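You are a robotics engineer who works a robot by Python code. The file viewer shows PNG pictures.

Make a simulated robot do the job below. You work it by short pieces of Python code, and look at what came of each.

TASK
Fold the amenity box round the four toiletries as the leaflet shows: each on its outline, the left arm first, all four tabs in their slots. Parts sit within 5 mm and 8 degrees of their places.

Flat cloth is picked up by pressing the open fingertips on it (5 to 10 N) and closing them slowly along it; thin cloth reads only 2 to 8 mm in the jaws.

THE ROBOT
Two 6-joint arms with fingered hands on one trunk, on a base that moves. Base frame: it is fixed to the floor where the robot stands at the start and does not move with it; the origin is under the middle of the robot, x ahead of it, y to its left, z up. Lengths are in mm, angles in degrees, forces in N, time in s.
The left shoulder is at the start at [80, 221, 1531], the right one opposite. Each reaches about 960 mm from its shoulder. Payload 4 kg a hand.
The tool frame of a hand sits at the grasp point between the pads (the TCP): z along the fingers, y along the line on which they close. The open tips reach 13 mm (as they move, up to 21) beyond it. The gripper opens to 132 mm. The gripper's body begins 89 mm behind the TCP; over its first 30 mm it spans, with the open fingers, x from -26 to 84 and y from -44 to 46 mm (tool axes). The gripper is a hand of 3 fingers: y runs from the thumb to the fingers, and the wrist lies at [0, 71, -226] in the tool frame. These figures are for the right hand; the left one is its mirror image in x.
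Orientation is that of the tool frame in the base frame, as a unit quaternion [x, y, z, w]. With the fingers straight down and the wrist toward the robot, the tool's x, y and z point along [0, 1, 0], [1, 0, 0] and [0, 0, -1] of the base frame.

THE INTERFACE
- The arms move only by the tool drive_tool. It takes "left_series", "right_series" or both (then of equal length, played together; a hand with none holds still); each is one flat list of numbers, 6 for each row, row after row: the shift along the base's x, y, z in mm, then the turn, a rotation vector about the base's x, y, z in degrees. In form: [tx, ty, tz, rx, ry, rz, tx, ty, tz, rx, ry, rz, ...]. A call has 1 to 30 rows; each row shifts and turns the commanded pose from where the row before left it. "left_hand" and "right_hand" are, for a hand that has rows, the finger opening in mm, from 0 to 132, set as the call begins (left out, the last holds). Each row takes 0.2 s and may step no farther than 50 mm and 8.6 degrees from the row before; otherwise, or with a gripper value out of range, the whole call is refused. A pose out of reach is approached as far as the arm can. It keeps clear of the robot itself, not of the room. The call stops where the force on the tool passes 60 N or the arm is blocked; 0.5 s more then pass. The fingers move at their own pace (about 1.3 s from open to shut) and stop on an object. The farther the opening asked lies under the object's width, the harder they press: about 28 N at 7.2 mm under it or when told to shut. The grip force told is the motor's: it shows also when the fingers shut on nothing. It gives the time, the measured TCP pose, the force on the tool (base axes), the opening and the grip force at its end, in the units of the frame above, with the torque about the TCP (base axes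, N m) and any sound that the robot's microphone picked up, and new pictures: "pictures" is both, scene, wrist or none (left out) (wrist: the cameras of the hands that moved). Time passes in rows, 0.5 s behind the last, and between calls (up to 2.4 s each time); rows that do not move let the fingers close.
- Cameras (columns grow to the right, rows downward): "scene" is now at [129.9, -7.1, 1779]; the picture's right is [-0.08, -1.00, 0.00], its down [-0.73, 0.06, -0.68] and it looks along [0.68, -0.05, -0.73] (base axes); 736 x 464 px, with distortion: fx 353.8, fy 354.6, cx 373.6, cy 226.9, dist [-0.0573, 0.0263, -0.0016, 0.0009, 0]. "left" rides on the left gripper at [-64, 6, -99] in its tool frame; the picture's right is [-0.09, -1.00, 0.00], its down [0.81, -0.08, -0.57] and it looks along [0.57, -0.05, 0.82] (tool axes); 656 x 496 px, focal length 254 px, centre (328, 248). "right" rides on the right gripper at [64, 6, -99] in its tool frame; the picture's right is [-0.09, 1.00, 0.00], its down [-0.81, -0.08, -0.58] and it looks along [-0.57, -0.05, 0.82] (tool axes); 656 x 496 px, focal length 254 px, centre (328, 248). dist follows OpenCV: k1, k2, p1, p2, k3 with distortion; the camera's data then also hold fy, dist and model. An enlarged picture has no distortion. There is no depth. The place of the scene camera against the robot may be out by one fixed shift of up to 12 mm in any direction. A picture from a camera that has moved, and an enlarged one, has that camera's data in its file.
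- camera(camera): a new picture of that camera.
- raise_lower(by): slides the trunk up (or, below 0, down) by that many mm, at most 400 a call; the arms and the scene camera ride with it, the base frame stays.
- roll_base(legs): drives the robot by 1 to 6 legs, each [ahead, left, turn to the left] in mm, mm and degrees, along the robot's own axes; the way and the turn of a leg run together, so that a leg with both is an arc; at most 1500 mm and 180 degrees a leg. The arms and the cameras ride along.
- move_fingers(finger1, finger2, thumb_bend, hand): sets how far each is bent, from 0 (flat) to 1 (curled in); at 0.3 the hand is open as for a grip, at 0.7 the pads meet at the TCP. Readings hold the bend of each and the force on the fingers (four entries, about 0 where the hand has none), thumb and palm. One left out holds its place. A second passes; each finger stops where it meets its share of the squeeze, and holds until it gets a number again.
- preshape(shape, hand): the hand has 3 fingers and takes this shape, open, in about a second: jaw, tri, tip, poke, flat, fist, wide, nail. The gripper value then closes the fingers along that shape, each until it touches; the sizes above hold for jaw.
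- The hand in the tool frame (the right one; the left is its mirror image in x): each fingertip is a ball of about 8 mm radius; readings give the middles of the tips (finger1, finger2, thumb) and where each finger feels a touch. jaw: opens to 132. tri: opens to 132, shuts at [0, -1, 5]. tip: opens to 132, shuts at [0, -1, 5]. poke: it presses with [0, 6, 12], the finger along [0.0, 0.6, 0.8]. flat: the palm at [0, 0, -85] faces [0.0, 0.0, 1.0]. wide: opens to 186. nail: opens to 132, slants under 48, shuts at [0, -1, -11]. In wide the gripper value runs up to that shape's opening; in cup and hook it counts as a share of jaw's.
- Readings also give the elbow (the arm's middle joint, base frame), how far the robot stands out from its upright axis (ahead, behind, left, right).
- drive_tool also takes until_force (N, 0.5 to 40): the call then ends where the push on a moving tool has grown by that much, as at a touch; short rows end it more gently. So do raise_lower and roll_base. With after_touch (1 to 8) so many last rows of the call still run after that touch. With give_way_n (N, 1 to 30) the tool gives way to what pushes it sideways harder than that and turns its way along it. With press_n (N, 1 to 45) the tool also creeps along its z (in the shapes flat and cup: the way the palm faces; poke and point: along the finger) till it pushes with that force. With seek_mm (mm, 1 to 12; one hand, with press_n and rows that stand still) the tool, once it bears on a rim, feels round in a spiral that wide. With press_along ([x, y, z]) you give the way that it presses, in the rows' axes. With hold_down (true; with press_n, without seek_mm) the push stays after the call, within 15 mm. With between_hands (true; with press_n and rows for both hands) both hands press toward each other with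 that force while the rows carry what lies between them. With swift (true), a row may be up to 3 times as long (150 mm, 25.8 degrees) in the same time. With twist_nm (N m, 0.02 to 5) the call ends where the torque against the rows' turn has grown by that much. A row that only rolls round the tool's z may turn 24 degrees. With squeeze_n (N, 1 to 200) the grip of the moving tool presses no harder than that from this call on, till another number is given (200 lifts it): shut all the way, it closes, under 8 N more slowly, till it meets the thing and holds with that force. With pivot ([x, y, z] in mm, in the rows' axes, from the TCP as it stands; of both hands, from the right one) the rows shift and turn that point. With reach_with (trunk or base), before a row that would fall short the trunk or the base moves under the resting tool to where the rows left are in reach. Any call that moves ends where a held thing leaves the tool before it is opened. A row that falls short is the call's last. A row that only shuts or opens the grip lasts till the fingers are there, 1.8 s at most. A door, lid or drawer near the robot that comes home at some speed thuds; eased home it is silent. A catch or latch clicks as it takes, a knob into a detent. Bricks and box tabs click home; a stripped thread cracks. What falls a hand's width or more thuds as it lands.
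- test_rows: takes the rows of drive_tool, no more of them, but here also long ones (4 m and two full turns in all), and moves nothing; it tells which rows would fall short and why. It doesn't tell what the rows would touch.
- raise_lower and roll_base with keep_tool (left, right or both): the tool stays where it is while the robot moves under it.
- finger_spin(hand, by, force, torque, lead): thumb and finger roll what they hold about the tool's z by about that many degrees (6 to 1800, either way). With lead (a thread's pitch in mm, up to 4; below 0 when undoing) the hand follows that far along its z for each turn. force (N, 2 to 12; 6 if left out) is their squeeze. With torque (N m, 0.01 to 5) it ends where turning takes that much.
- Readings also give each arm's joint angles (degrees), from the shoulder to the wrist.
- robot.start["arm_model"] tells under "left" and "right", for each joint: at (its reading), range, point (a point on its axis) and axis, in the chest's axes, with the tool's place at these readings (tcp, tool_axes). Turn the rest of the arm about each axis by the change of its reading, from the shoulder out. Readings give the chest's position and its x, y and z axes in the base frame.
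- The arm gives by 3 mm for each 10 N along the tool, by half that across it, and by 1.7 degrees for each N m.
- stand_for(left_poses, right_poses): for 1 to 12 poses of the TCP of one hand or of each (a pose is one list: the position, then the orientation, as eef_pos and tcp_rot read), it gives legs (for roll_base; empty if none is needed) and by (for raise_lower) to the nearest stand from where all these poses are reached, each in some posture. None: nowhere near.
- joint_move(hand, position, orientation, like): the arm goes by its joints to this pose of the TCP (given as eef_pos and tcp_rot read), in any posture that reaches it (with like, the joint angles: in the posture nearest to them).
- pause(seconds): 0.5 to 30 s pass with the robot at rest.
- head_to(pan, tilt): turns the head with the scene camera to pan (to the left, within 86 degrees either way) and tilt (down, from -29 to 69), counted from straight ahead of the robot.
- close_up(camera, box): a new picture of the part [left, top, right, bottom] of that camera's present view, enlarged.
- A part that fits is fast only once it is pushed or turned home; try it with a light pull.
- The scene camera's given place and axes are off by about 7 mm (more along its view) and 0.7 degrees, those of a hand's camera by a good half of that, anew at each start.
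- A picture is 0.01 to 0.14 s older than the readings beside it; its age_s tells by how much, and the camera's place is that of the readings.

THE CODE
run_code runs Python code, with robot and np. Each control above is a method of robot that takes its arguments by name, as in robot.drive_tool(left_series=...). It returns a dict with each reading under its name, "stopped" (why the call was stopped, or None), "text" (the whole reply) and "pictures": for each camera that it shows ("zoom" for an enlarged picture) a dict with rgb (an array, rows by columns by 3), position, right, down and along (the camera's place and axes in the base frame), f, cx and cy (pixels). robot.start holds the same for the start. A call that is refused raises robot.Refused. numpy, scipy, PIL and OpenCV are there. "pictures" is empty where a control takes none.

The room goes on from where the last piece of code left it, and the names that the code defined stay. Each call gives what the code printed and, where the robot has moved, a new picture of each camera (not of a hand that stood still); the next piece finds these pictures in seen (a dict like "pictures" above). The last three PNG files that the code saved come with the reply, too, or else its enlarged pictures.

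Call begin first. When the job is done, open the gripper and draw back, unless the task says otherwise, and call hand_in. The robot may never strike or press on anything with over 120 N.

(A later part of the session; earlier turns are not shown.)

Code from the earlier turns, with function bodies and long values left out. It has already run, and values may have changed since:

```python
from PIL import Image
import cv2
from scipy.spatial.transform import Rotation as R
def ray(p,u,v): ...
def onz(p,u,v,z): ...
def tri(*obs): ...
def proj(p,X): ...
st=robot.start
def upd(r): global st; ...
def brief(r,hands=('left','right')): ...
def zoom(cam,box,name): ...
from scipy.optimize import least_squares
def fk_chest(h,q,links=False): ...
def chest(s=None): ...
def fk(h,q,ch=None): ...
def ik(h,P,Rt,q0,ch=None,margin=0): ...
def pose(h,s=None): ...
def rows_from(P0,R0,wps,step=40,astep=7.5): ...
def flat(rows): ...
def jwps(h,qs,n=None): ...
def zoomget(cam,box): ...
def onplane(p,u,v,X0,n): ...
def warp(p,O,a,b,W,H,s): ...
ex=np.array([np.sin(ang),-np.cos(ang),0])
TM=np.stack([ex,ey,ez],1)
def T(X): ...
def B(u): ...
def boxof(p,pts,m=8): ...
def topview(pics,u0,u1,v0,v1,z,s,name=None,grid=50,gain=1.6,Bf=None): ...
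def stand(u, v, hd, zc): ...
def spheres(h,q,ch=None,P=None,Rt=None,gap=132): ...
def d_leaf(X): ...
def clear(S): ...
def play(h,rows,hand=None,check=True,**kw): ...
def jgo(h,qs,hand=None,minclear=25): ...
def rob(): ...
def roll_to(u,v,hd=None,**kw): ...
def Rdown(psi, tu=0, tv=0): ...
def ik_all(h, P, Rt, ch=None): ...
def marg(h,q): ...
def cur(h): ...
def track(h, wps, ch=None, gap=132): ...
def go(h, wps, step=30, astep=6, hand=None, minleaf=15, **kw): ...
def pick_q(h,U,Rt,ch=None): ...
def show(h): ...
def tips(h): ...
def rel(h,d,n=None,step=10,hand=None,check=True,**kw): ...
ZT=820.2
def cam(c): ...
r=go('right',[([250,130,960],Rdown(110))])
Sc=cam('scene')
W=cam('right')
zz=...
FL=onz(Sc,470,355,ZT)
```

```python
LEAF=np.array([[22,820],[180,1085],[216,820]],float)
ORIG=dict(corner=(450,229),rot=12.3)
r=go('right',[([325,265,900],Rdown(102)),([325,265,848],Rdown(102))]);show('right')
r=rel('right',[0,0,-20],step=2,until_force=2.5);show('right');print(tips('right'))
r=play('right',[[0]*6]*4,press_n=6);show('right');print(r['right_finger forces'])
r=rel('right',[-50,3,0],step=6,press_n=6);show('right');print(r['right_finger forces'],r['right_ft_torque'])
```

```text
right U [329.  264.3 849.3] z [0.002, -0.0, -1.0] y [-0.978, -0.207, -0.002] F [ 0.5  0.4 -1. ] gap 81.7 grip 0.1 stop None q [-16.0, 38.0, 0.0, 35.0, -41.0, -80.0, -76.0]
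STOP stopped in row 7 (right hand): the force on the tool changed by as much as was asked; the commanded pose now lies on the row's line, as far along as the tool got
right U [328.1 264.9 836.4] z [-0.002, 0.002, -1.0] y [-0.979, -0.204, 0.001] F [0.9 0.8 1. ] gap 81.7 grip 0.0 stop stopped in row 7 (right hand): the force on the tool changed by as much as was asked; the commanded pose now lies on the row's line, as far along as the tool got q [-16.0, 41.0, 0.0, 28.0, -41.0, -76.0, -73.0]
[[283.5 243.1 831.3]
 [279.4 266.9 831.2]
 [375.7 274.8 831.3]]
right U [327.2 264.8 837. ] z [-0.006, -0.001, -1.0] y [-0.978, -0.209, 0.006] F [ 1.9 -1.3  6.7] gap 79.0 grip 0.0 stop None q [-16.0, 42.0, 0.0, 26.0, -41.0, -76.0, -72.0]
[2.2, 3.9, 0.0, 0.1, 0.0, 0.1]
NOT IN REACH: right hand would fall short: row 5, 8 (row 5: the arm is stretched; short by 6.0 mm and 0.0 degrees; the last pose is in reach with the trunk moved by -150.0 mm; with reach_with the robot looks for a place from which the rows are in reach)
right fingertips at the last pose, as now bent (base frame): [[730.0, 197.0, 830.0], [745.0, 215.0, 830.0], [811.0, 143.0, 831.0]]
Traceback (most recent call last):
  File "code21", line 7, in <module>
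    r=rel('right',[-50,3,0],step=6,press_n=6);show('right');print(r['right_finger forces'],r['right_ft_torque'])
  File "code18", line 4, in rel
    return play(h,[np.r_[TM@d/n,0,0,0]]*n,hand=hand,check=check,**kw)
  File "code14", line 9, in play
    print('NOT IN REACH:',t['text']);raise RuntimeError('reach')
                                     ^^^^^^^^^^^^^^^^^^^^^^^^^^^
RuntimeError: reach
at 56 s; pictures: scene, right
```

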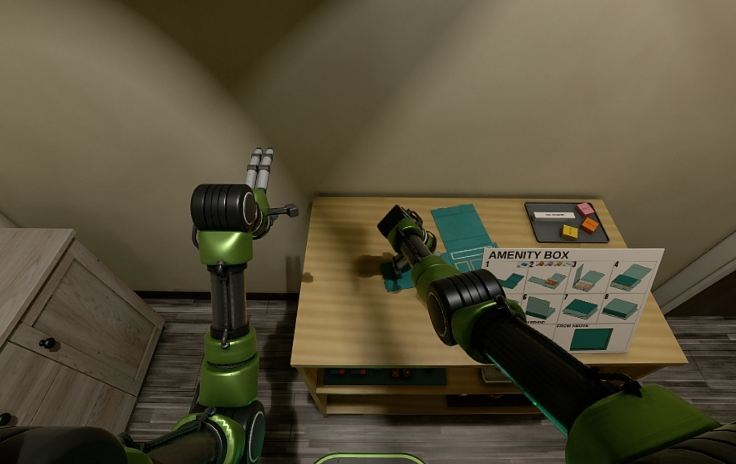

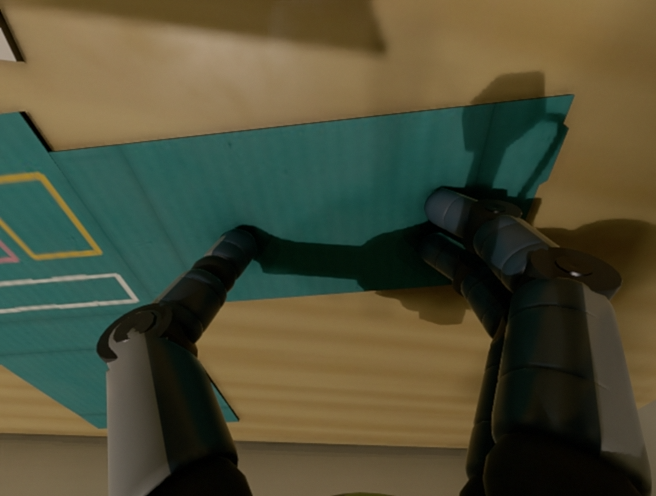

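```python
rel('right',[0,0,35])
r=roll_to(110,-390,keep_tool='right');show('right')
r=upd(robot.raise_lower(by=-70,keep_tool='right'));show('right');print(st['chest position'],clear(spheres('right',st['right_joint angles'])))
r=go('right',[([328,265,848],Rdown(102))]);show('right')
r=rel('right',[0,0,-20],step=2,until_force=2.5)
r=play('right',[[0]*6]*4,press_n=6);show('right');print(r['right_finger forces'])
Sa=cam('right')
r=rel('right',[-40,2,0],step=5,press_n=6);show('right');print(r['right_finger forces'],r['right_ft_torque'])
```

```text
roll None [ 108.6 -383.7    0.1]
right U [331.1 265.4 872.1] z [0.002, 0.002, -1.0] y [-0.979, -0.206, -0.003] F [-0.3  0.1  0.3] gap 79.1 grip 0.1 stop None q [-7.0, 30.0, 0.0, 53.0, -40.0, -81.0, -89.0]
right U [331.4 262.9 870.6] z [0.002, 0.002, -1.0] y [-0.979, -0.206, -0.003] F [-0.4 -0.5 -0.3] gap 79.1 grip 0.1 stop None q [-7.0, 28.0, 0.0, 68.0, -40.0, -91.0, -97.0]
[156.2, -84.2, 1413.2] {'leaf': 58, 'wall': 267, 'table': 61}
right U [328.  266.8 847.9] z [0.002, 0.002, -1.0] y [-0.979, -0.206, -0.003] F [0.1 0.2 0. ] gap 79.1 grip 0.1 stop None q [-7.0, 29.0, 0.0, 62.0, -40.0, -88.0, -94.0]
STOP stopped in row 8 (right hand): the force on the tool changed by as much as was asked; the commanded pose now lies on the row's line, as far along as the tool got
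right U [327.9 266.3 837.2] z [-0.006, 0.001, -1.0] y [-0.978, -0.209, 0.005] F [ 1.6 -0.6  7.1] gap 78.5 grip 0.0 stop None q [-7.0, 29.0, 0.0, 60.0, -40.0, -86.0, -93.0]
[4.0, 3.0, 0.1, 0.0, 0.1, 0.0]
right U [287.9 268.3 836.8] z [-0.006, -0.001, -1.0] y [-0.978, -0.207, 0.006] F [2.6 1.8 5.8] gap 78.5 grip 0.0 stop None q [-11.0, 31.0, 0.0, 57.0, -40.0, -88.0, -89.0]
[5.6, 0.2, 0.0, 0.0, 0.0, 0.1] [0.11, 0.2, 0.04]
at 68 s; pictures: scene, right, left
```

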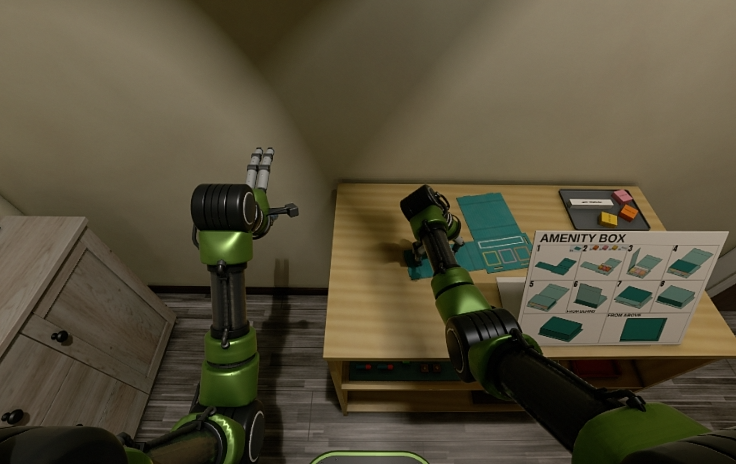

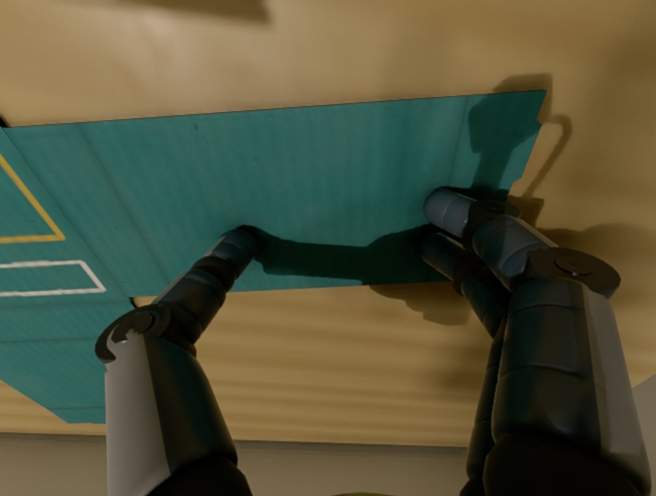

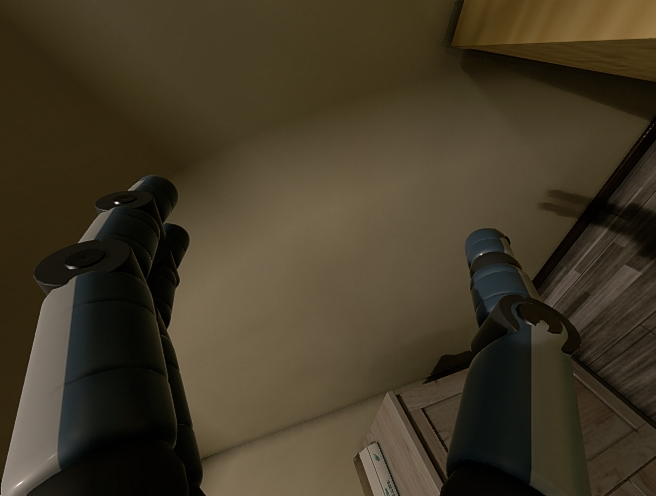

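```python
W=cam('right');Sc=cam('scene')
i1=topview([Sa],150,500,150,400,ZT+2,2);i2=topview([W],150,500,150,400,ZT+2,2)
Image.fromarray(np.hstack([i1,i2])).save('a.png')
z=zoomget('scene',boxof(Sc,[B([u,v,ZT]) for u in (180,620) for v in (180,560)]))
_=topview([Sc,z],150,700,100,600,ZT+2,1.6,'b.png')
```

```text
at 68 s; pictures: a.png, b.png
```

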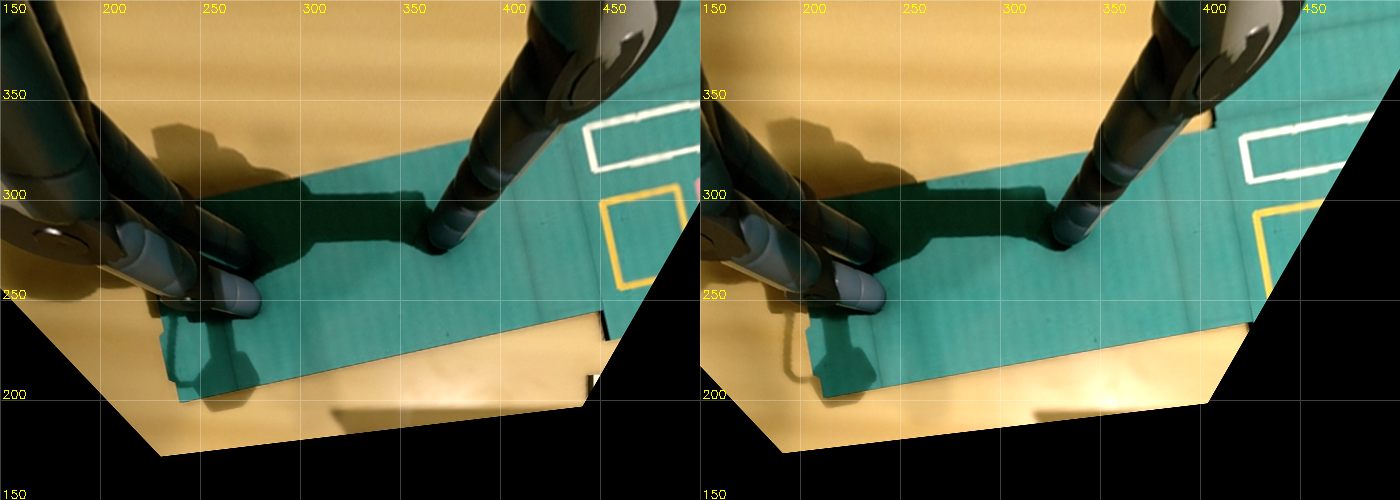

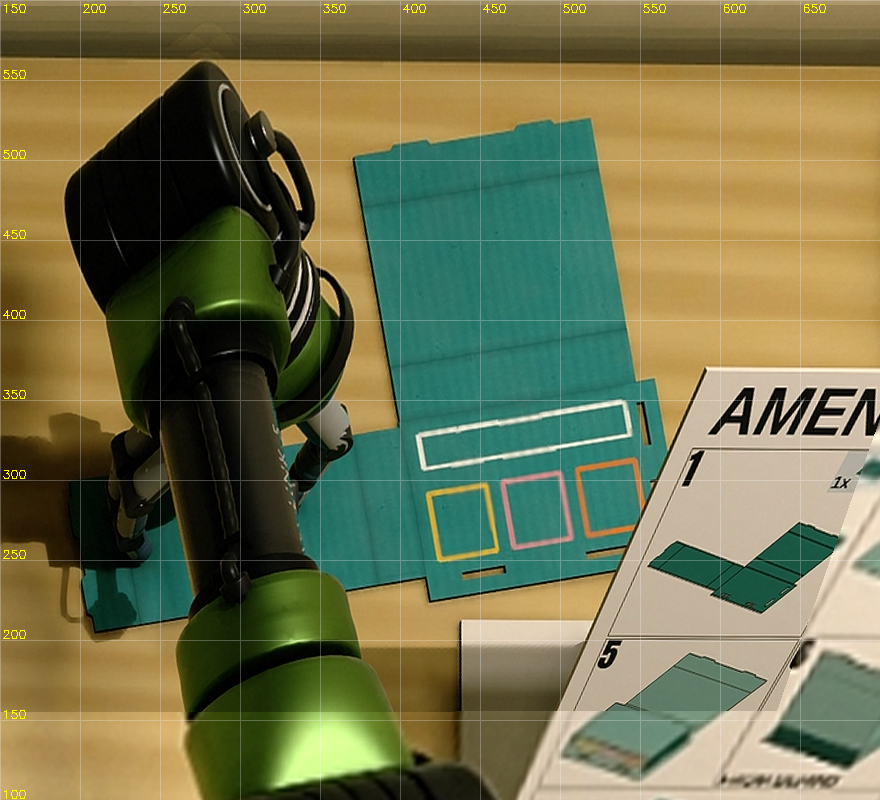

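```python
rel('right',[0,0,30])
for U in ([400,322,836],[250,322,836],[150,230,836]):
  for psi in (90,110,135,150):
    q=pick_q('right',U,Rdown(psi))
    if q is not None: print(U,psi,q.round(),clear(spheres('right',q,gap=40)))
```

```text
[400, 322, 836] 90 [ -0.  55.   0.  12. -42. -73. -75.] {'leaf': 44, 'wall': 192, 'table': 24}
[400, 322, 836] 110 [  0.  41.   0.  39. -40. -70. -99.] {'leaf': 34, 'wall': 205, 'table': 24}
[400, 322, 836] 135 [   2.   34.    0.   51.  -31.  -58. -127.] {'leaf': 44, 'wall': 201, 'table': 24}
[400, 322, 836] 150 [   3.   32.    0.   55.  -21.  -52. -146.] {'leaf': 30, 'wall': 195, 'table': 24}
[250, 322, 836] 110 [-14.  48.   0.  25. -42. -74. -84.] {'leaf': 154, 'wall': 205, 'table': 24}
[250, 322, 836] 135 [ -13.   38.    0.   45.  -37.  -64. -111.] {'leaf': 134, 'wall': 201, 'table': 24}
[250, 322, 836] 150 [ -12.   34.    0.   51.  -30.  -57. -128.] {'leaf': 130, 'wall': 195, 'table': 24}
[150, 230, 836] 90 [ -25.   38.    0.   46.  -36. -100.  -66.] {'leaf': 226, 'wall': 283, 'table': 24}
[150, 230, 836] 110 [-26.  32.   0.  55. -40. -92. -84.] {'leaf': 230, 'wall': 297, 'table': 24}
[150, 230, 836] 135 [ -25.   26.    0.   65.  -38.  -78. -106.] {'leaf': 219, 'wall': 293, 'table': 24}
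[150, 230, 836] 150 [ -24.   23.    0.   70.  -34.  -70. -120.] {'leaf': 206, 'wall': 287, 'table': 24}
at 69 s; pictures: scene, right
```

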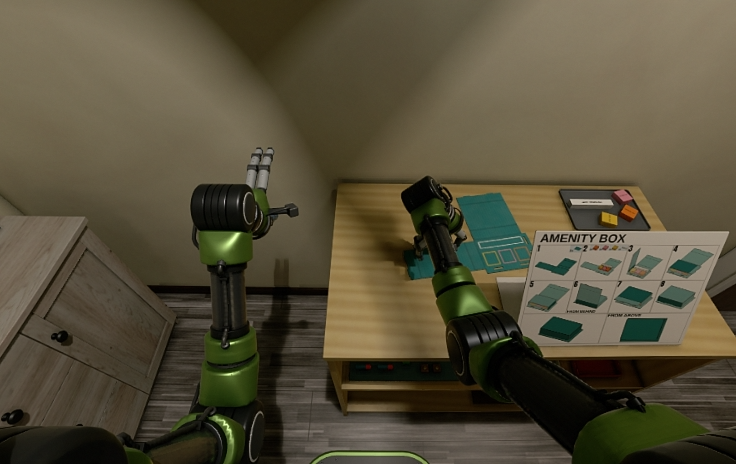

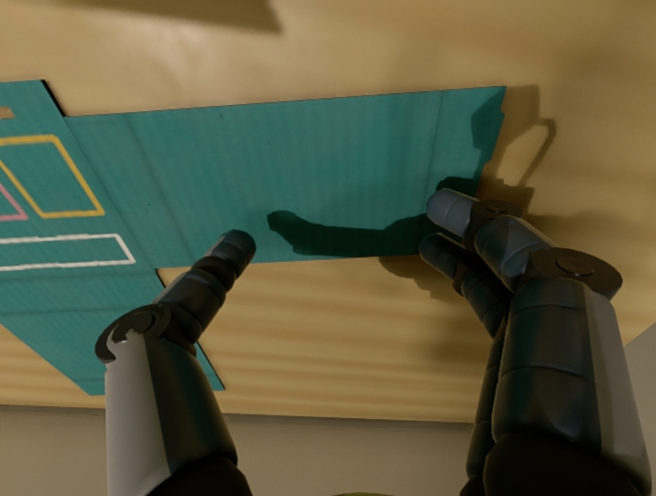

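```python
r=go('right',[([330,290,866],Rdown(135)),([400,306,866],None),([400,306,846],None)],hand=30);show('right')
r=rel('right',[0,0,-20],step=2,until_force=2.5)
r=play('right',[[0]*6]*4,press_n=6);show('right');print(r['right_finger forces'],tips('right'))
Sa=cam('right')
r=rel('right',[-90,5,0],step=5,press_n=6);show('right');print(r['right_finger forces'],r['right_ft_torque'])
Sc=cam('scene')
z=zoomget('scene',boxof(Sc,[B([u,v,ZT]) for u in (80,560) for v in (180,560)]))
_=topview([Sc,z],50,600,100,600,ZT+2,1.6,'b.png')
```

```text
right U [397.4 305.4 842. ] z [0.002, 0.002, -1.0] y [-0.71, -0.705, -0.003] F [-0.1  0.8 -0.8] gap 29.5 grip 0.0 stop None q [2.0, 29.0, 0.0, 61.0, -30.0, -62.0, -129.0]
STOP stopped in row 6 (right hand): the force on the tool changed by as much as was asked; the commanded pose now lies on the row's line, as far along as the tool got
right U [399.4 305.2 836.6] z [0.002, 0.004, -1.0] y [-0.71, -0.705, -0.004] F [ 0.7 -0.9  6.6] gap 31.3 grip 0.0 stop None q [2.0, 29.0, 0.0, 60.0, -30.0, -61.0, -129.0]
[2.3, 1.8, 0.1, 0.0, 2.8, 0.0] [[391.9 281.4 831.1]
 [374.7 297.8 832.1]
 [417.  322.8 832.9]]
right U [310.5 310.9 836.9] z [0.006, 0.004, -1.0] y [-0.708, -0.707, -0.007] F [ 2.  -0.2  5.5] gap 29.1 grip 0.1 stop None q [-7.0, 31.0, 0.0, 57.0, -34.0, -65.0, -119.0]
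[1.9, 2.6, 0.0, 0.0, 1.5, 0.0] [0.0, 0.03, 0.02]
at 79 s; pictures: scene, right, b.png
```

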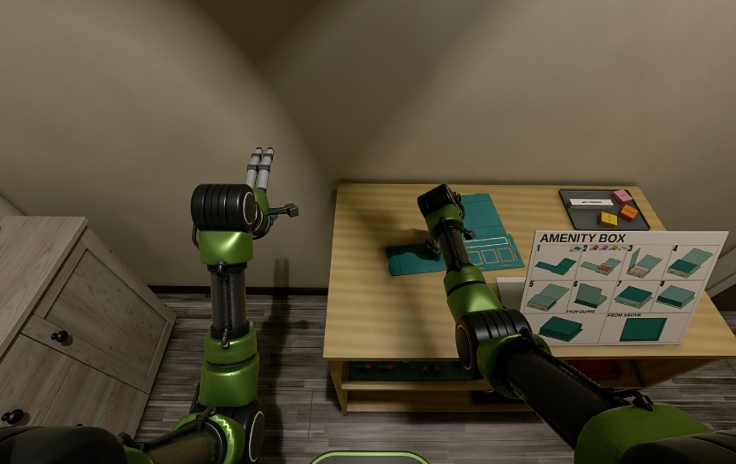

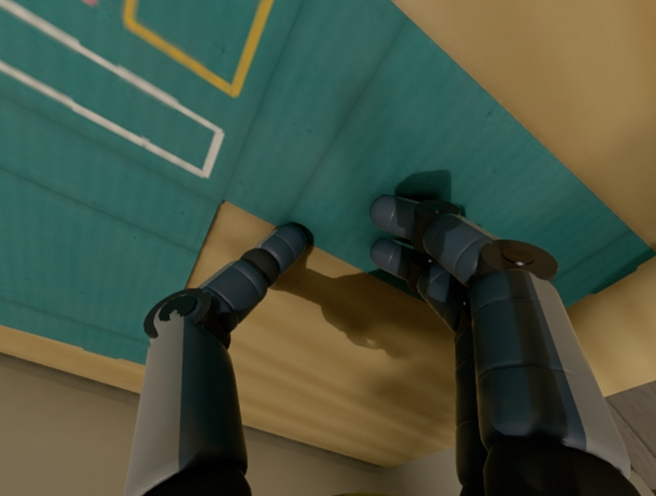

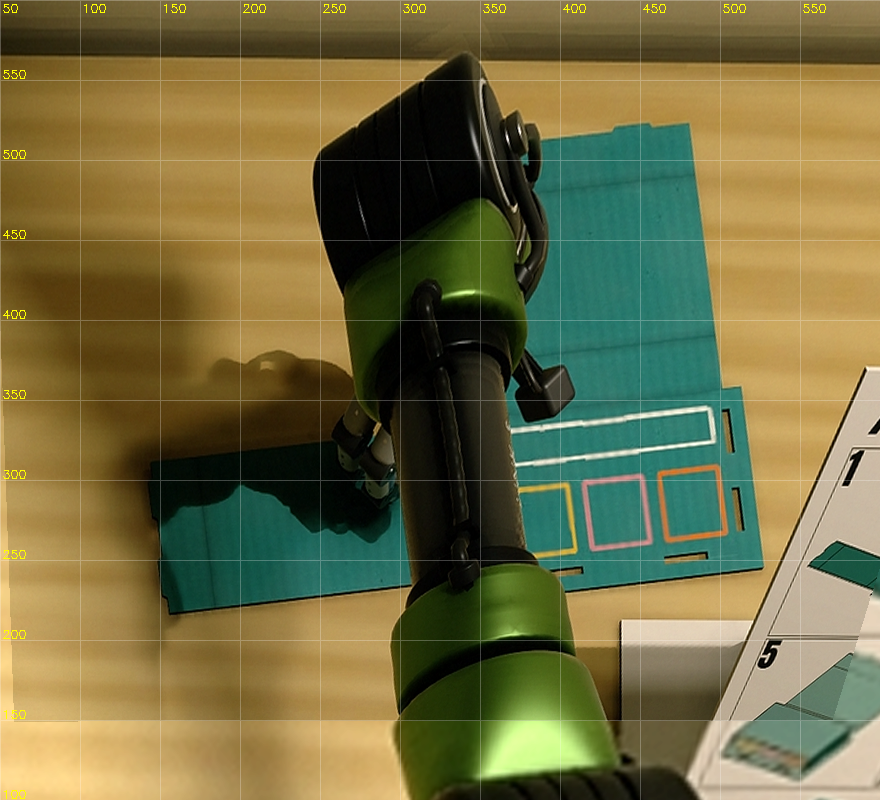

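```python
rel('right',[0,0,40],hand=132)
views=[]
def snap(h):
    r=upd(robot.pause(seconds=0.5));p=cam(h);p['tool']=pose(h);p['hand']=h;return p
for U,Rt in (([300,250,930],Rdown(135)),([300,200,1000],Rdown(120)),([330,220,960],Rdown(90,0,10)),([230,200,960],Rdown(160,10,0)),([320,270,900],Rdown(110,10,10)),([200,220,980],Rdown(100,20,15))):
    try:
        go('right',[(U,Rt)]);views.append(snap('right'))
    except Exception as e: print('skip',U,e)
def sheet(ps,name,cols=3,sc=0.75):
    ims=[cv2.resize(np.clip(p['rgb']*1.3,0,255).astype(np.uint8),None,fx=sc,fy=sc,interpolation=cv2.INTER_AREA) for p in ps]
    while len(ims)%cols: ims.append(ims[0]*0)
    Image.fromarray(np.vstack([np.hstack(ims[i:i+cols]) for i in range(0,len(ims),cols)])).save(name)
sheet(views,'a.png')
Sc=cam('scene')
zb=zoomget('scene',boxof(Sc,[B([u,v,ZT]) for u in (140,530) for v in (210,530)],2))
_=topview([Sc,zb],130,550,190,550,ZT+2,3,'b.png')
```

```text
at 95 s; pictures: scene, right, a.png, b.png
```

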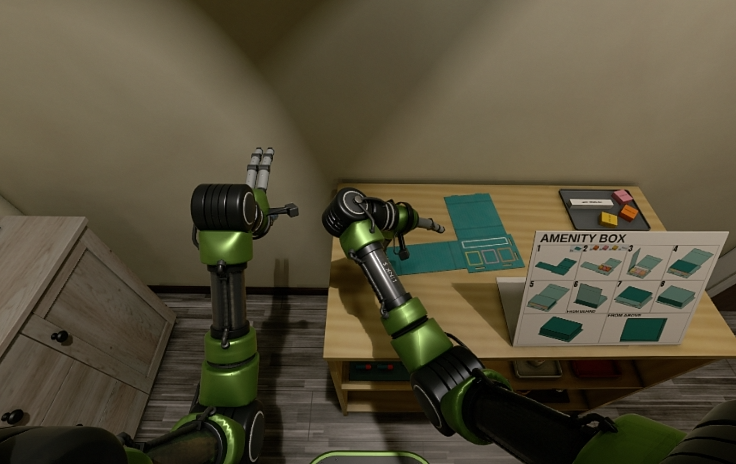

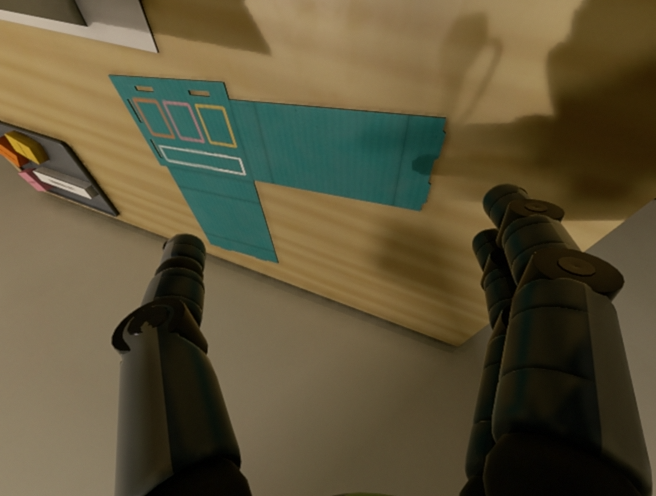

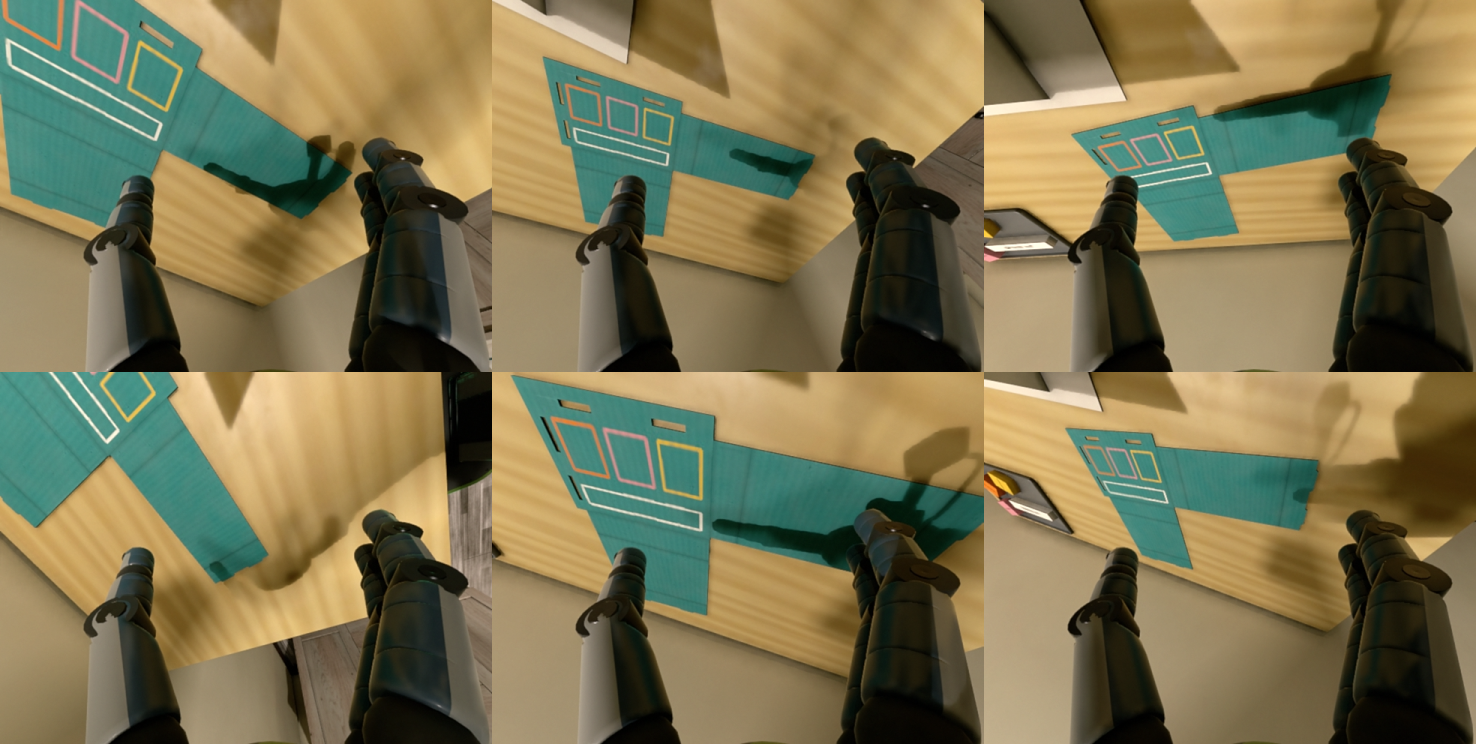

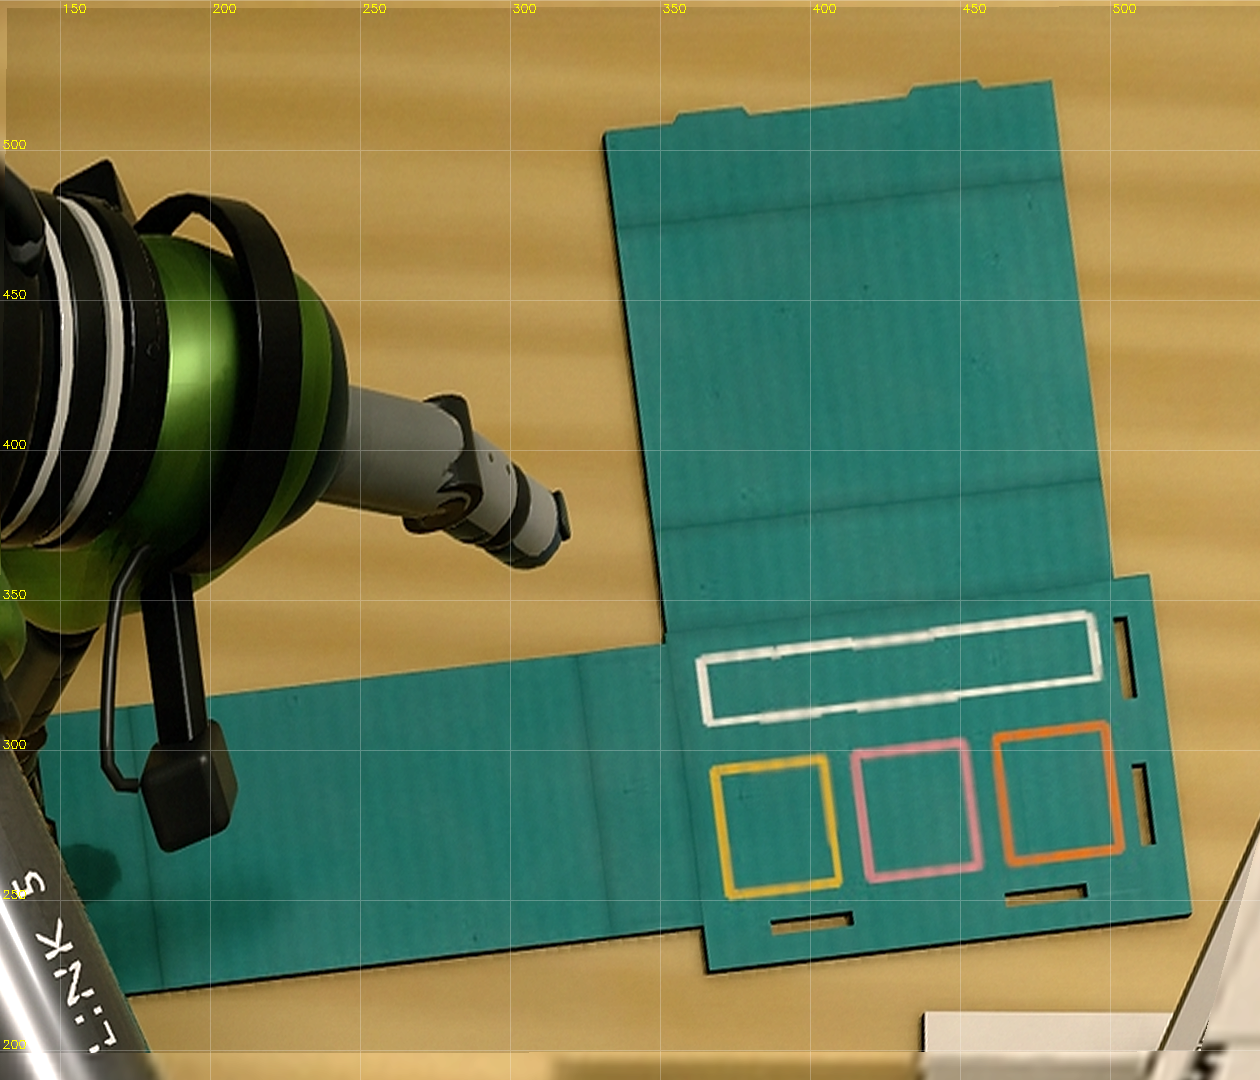

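```python
def px(x,y): return np.array([130+x/3,550-y/3])
o=px(666,633);d=px(1190,913)-px(709,971);th=np.arctan2(d[1],d[0]);print(np.degrees(th))
Rm=np.array([[np.cos(th),np.sin(th)],[-np.sin(th),np.cos(th)]])
for n,p in dict(FL=(709,971),FR=(1190,913),BR=(1149,575),backR0=(1113,579),backR1=(1101,480),backR2=(1063,178),backR3=(1052,81),backL3=(606,133),tab=(679,115),tab1=(742,107),tab2=(913,89),tab3=(977,80),
   Lb0=(666,643),Lb1=(579,656),Lb2=(129,708),Lf0=(704,926),Lf1=(611,936),Lf2=(163,989),
   W1=(699,660),W2=(1092,613),W3=(1099,678),W4=(708,724),Y1=(713,770),Y2=(824,757),Y3=(839,884),Y4=(729,897),P1=(854,753),P3=(980,868),O1=(995,736),O3=(1121,851),
   s1a=(770,921),s1b=(854,924),s2a=(1005,894),s2b=(1088,897),s3a=(1114,618),s3b=(1137,697),s4a=(1132,765),s4b=(1155,843)).items():
    print(n,Rm@(px(*p)-o),end='; ')
```

```text
6.8756507314744555
FL [   0.7 -113.6]; FR [ 162.2 -113.6]; BR [162.2  -0.1]; backR0 [150.1   0. ]; backR1 [150.1  33.3]; backR2 [149.5 134.7]; backR3 [149.8 167.3]; backL3 [  0.1 167.9]; tab [ 25.  170.9]; tab1 [ 46.1 171. ]; tab2 [103.4 170.2]; tab3 [125.  170.6]; Lb0 [-0.4 -3.3]; Lb1 [-29.7  -4.1]; Lb2 [-180.7   -3.4]; Lf0 [  0.9 -98.5]; Lf1 [-30.3 -98.1]; Lf2 [-180.7  -97.7]; W1 [  9.8 -10.3]; W2 [141.8 -10.4]; W3 [141.5 -32.2]; W4 [ 10.3 -31.8]; Y1 [ 10.1 -47.2]; Y2 [ 47.3 -47.3]; Y3 [ 47.2 -90. ]; Y4 [ 10.3 -89.9]; P1 [ 57.4 -47.2]; P3 [ 94.5 -90.3]; O1 [104.8 -47.2]; O3 [141.9 -90.3]; s1a [ 22.9 -99.5]; s1b [  50.6 -103.8]; s2a [101.8 -99.9]; s2b [ 129.1 -104.2]; s3a [148.9 -12.9]; s3b [153.3 -40. ]; s4a [148.9 -62.3]; s4b [153.4 -89. ];
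at 95 s; pictures: none, as the robot has not moved
```

```python
from scipy.ndimage import map_coordinates, gaussian_filter
CAL={'right':np.zeros(6),'left':np.zeros(6),'scene':np.zeros(6)}
def corr(p,c):
    Cm=np.stack([p['right'],p['down'],p['along']],1).astype(float)
    Uu,_,Vt=np.linalg.svd(Cm);Cm=Uu@Vt
    C2=Cm@R.from_rotvec(c[3:],degrees=True).as_matrix()
    q=dict(p);q['position']=np.array(p['position'],float)+Cm@c[:3];q['right'],q['down'],q['along']=C2.T
    return q
def fproj(p,X):
    Xc=np.atleast_2d(X)-p['position'];z=Xc@p['along'];x=Xc@p['right']/z;y=Xc@p['down']/z
    if 'dist' in p:
        k1,k2,p1,p2,k3=p['dist'];r2=x*x+y*y;k=1+k1*r2+k2*r2**2+k3*r2**3
        x,y=x*k+2*p1*x*y+p2*(r2+2*x*x),y*k+p1*(r2+2*y*y)+2*p2*x*y
    return np.stack([p['f']*x+p['cx'],p.get('fy',p['f'])*y+p['cy']],1)
def rect(cx,cy,w,h): 
    c=[(cx-w/2,cy-h/2),(cx+w/2,cy-h/2),(cx+w/2,cy+h/2),(cx-w/2,cy+h/2)];return [(c[i],c[(i+1)%4]) for i in range(4)]
OUT=dict(white=(75.8,-21.2,131.8,21.6),yellow=(28.7,-68.6,37.1,42.8),pink=(76,-68.6,37.1,42.8),orange=(123.3,-68.6,37.1,42.8))
# CCW contour: card on the left side of each segment
SEG_BASE=[((0.3,-113.6),(162.2,-113.6)),((162.2,-113.6),(162.2,0)),((0.3,-99),(0.3,-113.6))]
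SEG_BACK=[((150,1),(150,167.6)),((100,167.6),(50,167.6)),((0.1,167.6),(0.1,0))]
SEG_LEFT=[((0,-3.6),(-210,-3.6)),((-210,-98.1),(0,-98.1))]
def samples(segs,kind,ds=4,trim=3):
    out=[]
    for a_,b_ in segs:
        a_,b_=np.array(a_,float),np.array(b_,float);L=np.linalg.norm(b_-a_);t=(b_-a_)/L;n=np.array([t[1],-t[0]])
        for s in np.arange(trim,L-trim+1e-6,ds): out.append((*(a_+t*s),*n,kind))
    return np.array(out)
def b2w(bp,xy,z=None,sc=1.0):
    xy=np.atleast_2d(np.array(xy,float));c,s=np.cos(np.radians(bp[2])),np.sin(np.radians(bp[2]))
    zz_=(xy[:,2] if xy.shape[1]>2 else np.full(len(xy),2.0 if z is None else z))
    return B(np.stack([bp[0]+sc*(c*xy[:,0]-s*xy[:,1]),bp[1]+sc*(s*xy[:,0]+c*xy[:,1]),ZT+zz_],1))
def tealness(rgb):
    f=rgb.astype(np.float32)+4;return gaussian_filter((f[...,1]-f[...,0])/(f[...,1]+f[...,0]),0.6)
def measure(p,bp,S,rng,sc=1.0):
    # returns matched image points for model samples S
    if '_t' not in p:
        p['_t']=tealness(p['rgb']);p['_r']=gaussian_filter(p['rgb'][...,0].astype(np.float32),0.6);p['_g']=gaussian_filter(p['rgb'][...,1].astype(np.float32),0.6)
    ts=np.arange(-rng-2,rng+2.01,0.25);res=[]
    X=(S[:,None,:2]+ts[None,:,None]*S[:,None,2:4]).reshape(-1,2)
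    Wd=b2w(bp,X,sc=sc);uv=fproj(p,Wd).reshape(len(S),len(ts),2);Hh,Ww=p['rgb'].shape[:2]
    front=((Wd-p['position'])@p['along']).reshape(len(S),-1).min(1)>20
    ok=front&(uv[...,0].min(1)>1)&(uv[...,1].min(1)>1)&(uv[...,0].max(1)<Ww-2)&(uv[...,1].max(1)<Hh-2)
    for i in np.where(ok)[0]:
        c=[uv[i,:,1],uv[i,:,0]];tl=map_coordinates(p['_t'],c,order=1);rd=map_coordinates(p['_r'],c,order=1)
        if S[i,4]==0:
            if not(tl[:4].mean()>0.25 and tl[-4:].mean()<-0.04 and rd[-4:].mean()>45): continue
            g=map_coordinates(p['_g'],c,order=1)
            if g.min()<0.75*g[:4].mean(): 
                k=np.argmax(g<(g[:4].mean()+g.min())/2);w=0.5
            else:
                lev=(rd[:4].mean()+rd[-4:].mean())/2;k=np.argmax(rd>lev);w=1
                if k>0: k=k-1+(lev-rd[k-1])/(rd[k]-rd[k-1]+1e-6)
        else:
            k0=np.argmax(rd);base=np.percentile(rd,10)
            if rd[k0]-base<25 or k0<6 or k0>len(ts)-7: continue
            lev=base+0.5*(rd[k0]-base);l=k0;r_=k0
            while l>0 and rd[l]>lev: l-=1
            while r_<len(ts)-1 and rd[r_]>lev: r_+=1
            if l==0 or r_==len(ts)-1 or (r_-l)*0.25>5.5 or tl[max(0,l-5)]<0.1 or tl[min(len(ts)-1,r_+5)]<0.1: continue
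            ww=np.maximum(rd[l:r_+1]-lev,0);k=(ww*np.arange(l,r_+1)).sum()/ww.sum();w=1
        res.append((i,np.interp(k,np.arange(len(ts)),uv[i,:,0]),np.interp(k,np.arange(len(ts)),uv[i,:,1]),w))
    return np.array(res).reshape(-1,4)
def resid(p,bp,S,m,sc=1.0):
    s=S[m[:,0].astype(int)];t=np.stack([-s[:,3],s[:,2]],1)
    a_=fproj(p,b2w(bp,s[:,:2],sc=sc));b_=fproj(p,b2w(bp,s[:,:2]+t,sc=sc));d=b_-a_;d/=np.linalg.norm(d,axis=1)[:,None]
    e=m[:,1:3]-a_;dist=np.linalg.norm(b2w(bp,s[:,:2],sc=sc)-p['position'],axis=1)
    return (e[:,0]*d[:,1]-e[:,1]*d[:,0])*m[:,3]*dist/p['f']
SO=samples(sum([rect(*v) for v in OUT.values()],[]),1)
SALL=np.vstack([samples(SEG_BASE+SEG_BACK+SEG_LEFT,0),SO])
def fitpose(ps,bp,S=None,rngs=(12,6,3,2.5),verbose=True):
    S=SALL if S is None else S;bp=np.array(bp,float)
    for rng in rngs:
        S_=S[S[:,4]==0] if rng>4.5 and (S[:,4]==0).sum()>20 else S
        ms=[measure(p,bp,S_,rng) for p in ps]
        f=lambda x:np.concatenate([resid(p,x,S_,m) for p,m in zip(ps,ms) if len(m)])
        s=least_squares(f,bp,loss='soft_l1',f_scale=0.5);bp=s.x
    if verbose: print('blank',np.round(bp,2).tolist(),'n',len(s.fun),'med %.2f'%np.median(np.abs(s.fun)))
    return bp
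bp0=np.array([352,339,6.9])
bps=[fitpose([corr(p,np.zeros(6))],bp0) for p in views+[zb]]
```

```text
blank [362.18, 334.96, 6.26] n 175 med 1.30
blank [363.71, 337.63, 7.43] n 251 med 0.60
blank [358.24, 341.47, 7.23] n 238 med 0.61
blank [360.99, 336.63, 7.77] n 209 med 0.96
blank [357.61, 335.67, 7.73] n 322 med 0.87
blank [359.28, 336.92, 7.65] n 248 med 1.05
blank [351.95, 339.32, 6.8] n 436 med 0.24
at 95 s; pictures: none, as the robot has not moved
```

```python
def bundle(ps,h,bp,init_bps,nit=3,pose_sig=0.8):
    n=len(ps);c=CAL[h].copy();sc=1.0;bp=np.array(bp,float);dp=np.zeros((n,3))
    for it in range(nit):
        if it==0: ms=[measure(corr(p,c),b_,SALL,4) for p,b_ in zip(ps,init_bps)]
        else: ms=[measure(shift(corr(p,c),d_),bp,SALL,3,sc) for p,d_ in zip(ps,dp)]
        def f(x):
            c_,bp_,sc_,dp_=x[:6],x[6:9],x[9],x[10:].reshape(n,3)
            return np.concatenate([resid(shift(corr(p,c_),d_),bp_,SALL,m,sc_)*0.3 for p,m,d_ in zip(ps,ms,dp_)]+[c_[:3]/4*0.3,c_[3:]/0.5*0.3,dp_.ravel()/pose_sig*0.3,[(sc_-1)/0.01*0.3]])
        s=least_squares(f,np.r_[c,bp,sc,dp.ravel()],loss='soft_l1',f_scale=0.3);x=s.x
        c,bp,sc,dp=x[:6],x[6:9],x[9],x[10:].reshape(n,3)
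        print(np.round(c,2).tolist(),np.round(bp,2).tolist(),round(sc,4),'med',np.median(np.abs(s.fun))/0.3)
    print(dp);return c,bp,sc
def shift(p,d):
    q=dict(p);q['position']=p['position']+d;return q
c,bp,sc=bundle(views,'right',[360,337,7.3],bps[:6])
```

```text
[-6.08, -3.19, 5.96, 0.09, 0.08, 0.57] [361.87, 336.49, 7.06] 0.9985 med 0.25816253743573325
[-6.13, -3.53, 6.33, 0.08, 0.15, 0.46] [361.5, 336.18, 7.17] 0.9961 med 0.2580783431619317
[-6.12, -3.49, 6.25, 0.07, 0.12, 0.5] [361.65, 336.27, 7.12] 0.9966 med 0.25652007729616555
[[ 0.3 -0.3  0. ]
 [ 0.6  0.5 -1. ]
 [-1.5 -0.3  0.1]
 [-0.3 -0.   0.2]
 [-0.6  0.3  1.5]
 [ 1.4 -0.2 -0.8]]
at 95 s; pictures: none, as the robot has not moved
```

```python
CAL['right']=c.copy();BP=bp.copy()
def draw_tips(p,h,name,box=None,cals=None,sc=2):
    P,Rt=pose(h);tp=P+np.array(st[h+'_fingertips'])@Rt.T
    img=cv2.resize(np.clip(p['rgb']*2.0,0,255).astype(np.uint8),None,fx=sc,fy=sc,interpolation=cv2.INTER_CUBIC)
    for cc,col in zip(cals,((255,0,0),(0,255,0))):
        q=corr(p,cc);uv=fproj(q,tp)
        for X,u in zip(tp,uv):
            d=X-q['position'];d/=np.linalg.norm(d);e1=np.cross(d,[0,0,1]);e1/=np.linalg.norm(e1);e2=np.cross(d,e1)
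            ring=fproj(q,np.array([X+8.5*(np.cos(a)*e1+np.sin(a)*e2) for a in np.linspace(0,6.283,40)]))
            cv2.polylines(img,[np.round((ring+.5)*sc-.5).astype(np.int32)],True,col,1)
    if box: img=img[box[1]*sc:box[3]*sc,box[0]*sc:box[2]*sc]
    if name: Image.fromarray(img).save(name)
    return img
i1=draw_tips(cam('right'),'right',None,[130,150,580,330],[np.zeros(6),c],3)
play('right',[[0]*6]*6,hand=30)
i2=draw_tips(cam('right'),'right',None,[130,150,580,330],[np.zeros(6),c],3)
Image.fromarray(np.vstack([i1,i2])).save('a.png')
```

```text
at 98 s; pictures: scene, right, a.png
```

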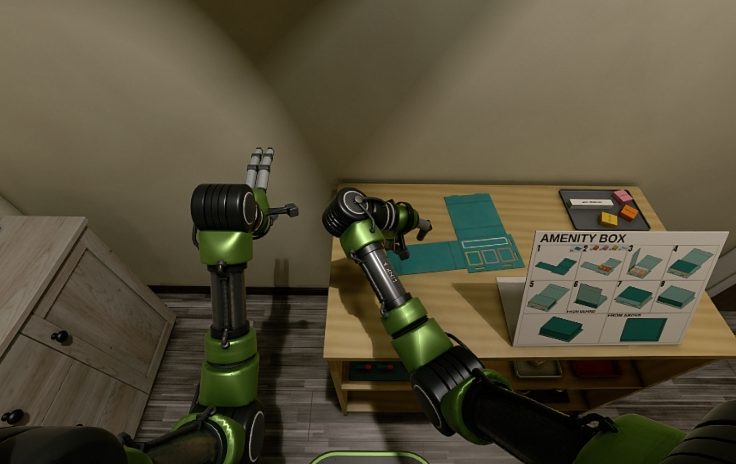

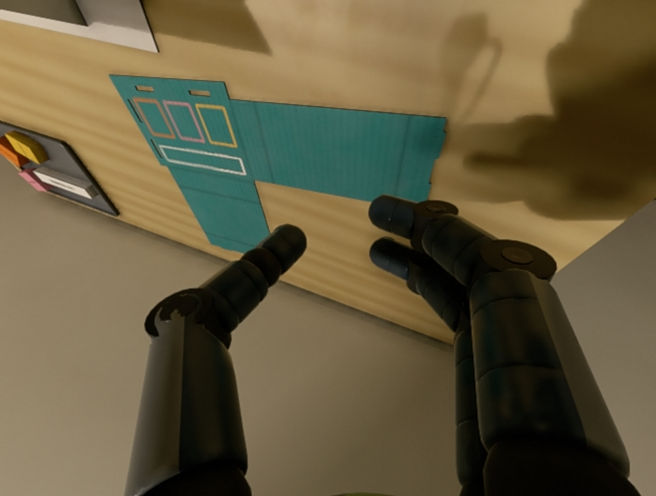

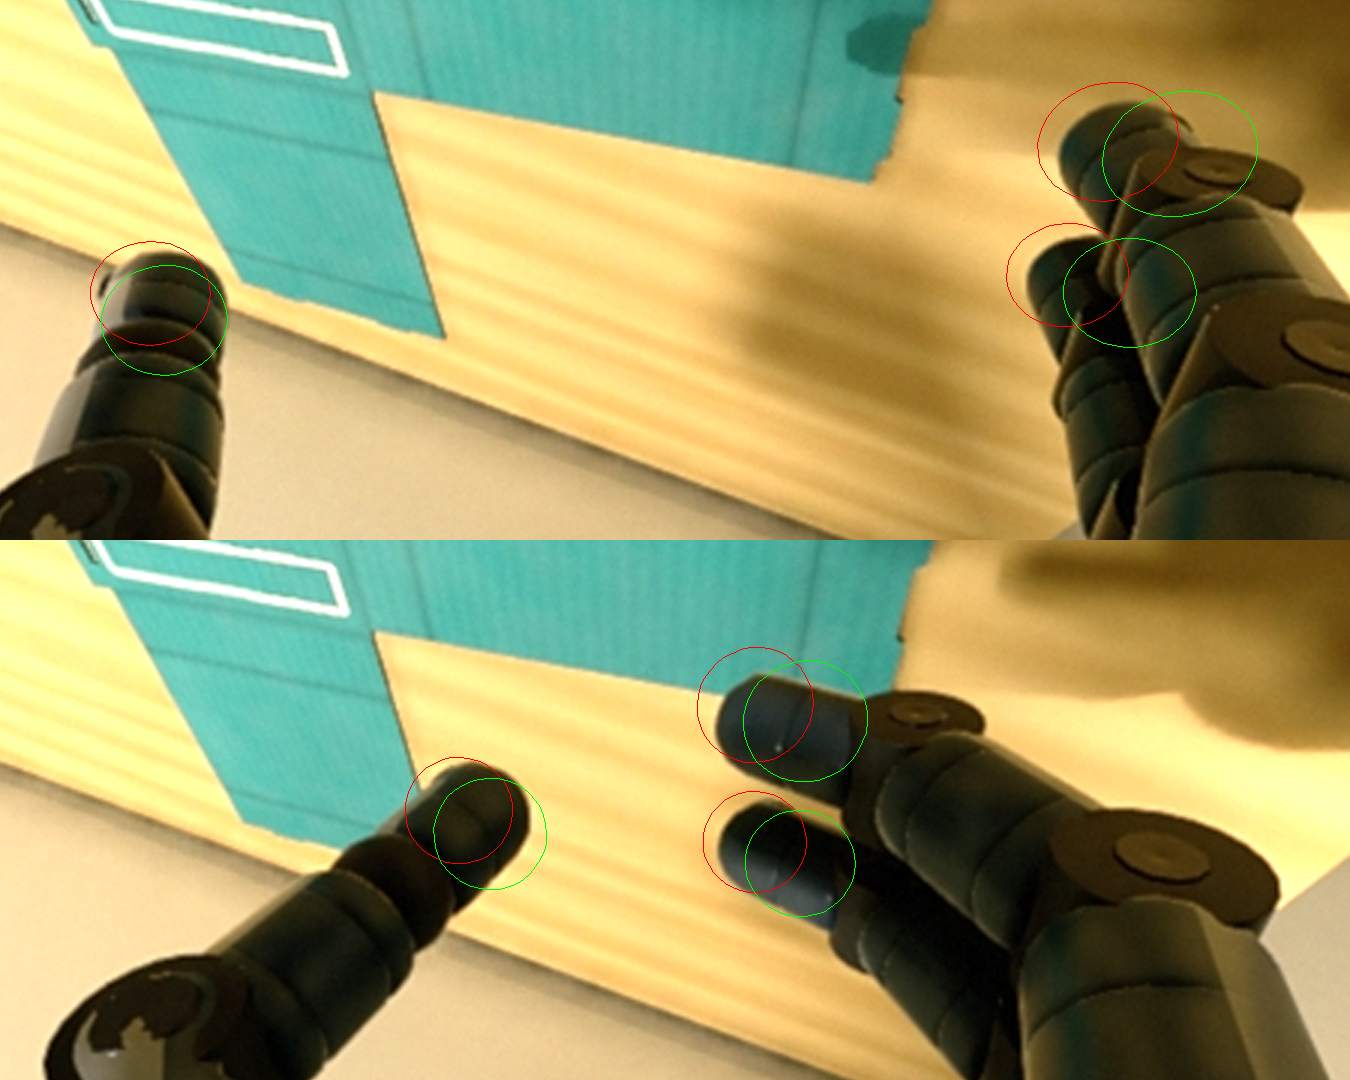

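```python
TIPOBS={'right':[],'left':[]}
# observed ball centres (3x crop px) with tool-frame tip positions
p=cam('right');P,Rt=pose('right')
def c3(x,y): return np.array([130+(x+.5)/3-.5,150+(y+.5)/3-.5])
for tl,uv in zip(st['right_fingertips'],(c3(772,728),c3(770,850),c3(478,815))): TIPOBS['right'].append((p,P+Rt@np.array(tl),uv))
for tl,uv in zip([[12.1,74,5.4],[-11.4,74.3,5],[-0.8,-74.9,4.3]],(c3(1128,160),c3(1088,290),c3(170,305))): TIPOBS['right'].append((p,P+Rt@np.array(tl),uv))
play('right',[[0]*6]*4,hand=132)
for U,Rt in (([330,270,850],Rdown(135)),([370,290,845],Rdown(110)),([300,250,870],Rdown(170)),([250,220,1020],Rdown(150,5,5))):
    try:
        go('right',[(U,Rt)]);views.append(snap('right'))
    except Exception as e: print('skip',U,e)
def bundle(ps,h,bp,init_bps,nit=3,pose_sig=0.8,sc0=1.0,scsig=0.03):
    n=len(ps);c=CAL[h].copy();sc=sc0;bp=np.array(bp,float);dp=np.zeros((n,3))
    for it in range(nit):
        if it==0: ms=[measure(corr(p,c),b_,SALL,4) for p,b_ in zip(ps,init_bps)]
        else: ms=[measure(shift(corr(p,c),d_),bp,SALL,3,sc) for p,d_ in zip(ps,dp)]
        def f(x):
            c_,bp_,sc_,dp_=x[:6],x[6:9],x[9],x[10:].reshape(n,3)
            tr=[(fproj(corr(p,c_),X)[0]-uv)/2.0*0.3 for p,X,uv in TIPOBS[h]]
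            return np.concatenate([resid(shift(corr(p,c_),d_),bp_,SALL,m,sc_)*0.15 for p,m,d_ in zip(ps,ms,dp_)]+tr+[c_[:3]/4*0.3,c_[3:]/0.5*0.3,dp_.ravel()/pose_sig*0.3,[(sc_-sc0)/scsig*0.3]])
        s=least_squares(f,np.r_[c,bp,sc,dp.ravel()],loss='soft_l1',f_scale=0.3);x=s.x
        c,bp,sc,dp=x[:6],x[6:9],x[9],x[10:].reshape(n,3)
        print(np.round(c,2).tolist(),np.round(bp,2).tolist(),round(sc,4),'med',np.median(np.abs(s.fun))/0.15)
    print(dp.tolist() and dp);print([np.round(fproj(corr(p,c),X)[0]-uv,1).tolist() for p,X,uv in TIPOBS[h]]);return c,bp,sc
bps=[fitpose([corr(p,CAL['right'])],BP) for p in views]
c,bp,sc=bundle(views,'right',BP,bps)
```

```text
blank [360.91, 336.32, 7.07] n 298 med 0.27
blank [361.89, 336.17, 7.14] n 422 med 0.21
blank [361.95, 337.75, 7.01] n 345 med 0.24
blank [361.76, 336.63, 7.16] n 205 med 0.22
blank [360.56, 335.96, 7.08] n 356 med 0.75
blank [361.45, 335.93, 7.13] n 302 med 0.28
blank [361.59, 335.84, 7.1] n 197 med 0.54
blank [363.34, 338.31, 6.8] n 288 med 0.82
blank [360.33, 336.72, 7.02] n 170 med 0.48
blank [361.11, 336.52, 7.05] n 283 med 0.28
[-4.03, -3.45, 1.25, 0.02, 0.29, 0.23] [361.13, 336.06, 7.42] 1.0145 med 0.29282481288369955
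[-4.22, -3.36, 1.09, 0.0, 0.36, 0.17] [361.03, 336.27, 7.51] 1.0148 med 0.28340587628562147
[-4.23, -3.34, 1.05, 0.0, 0.37, 0.16] [361.02, 336.31, 7.52] 1.015 med 0.28154478602916133
[[ 0.7  0.3 -0.5]
 [ 0.6 -0.5 -0.4]
 [-0.6 -2.3 -0.1]
 [-1.4  1.1 -0. ]
 [ 1.2 -0.   1. ]
 [ 0.8 -0.5  0.7]
 [-0.4  0.5  0.7]
 [-1.1 -0.7  0.1]
 [-0.6  0.3 -0. ]
 [ 0.5  0.7 -0.6]]
[[2.1, -180.6], [1.8, -176.3], [0.5, -174.6], [0.9, -0.2], [0.3, 0.8], [0.7, 3.4]]
at 110 s; pictures: scene, right
```

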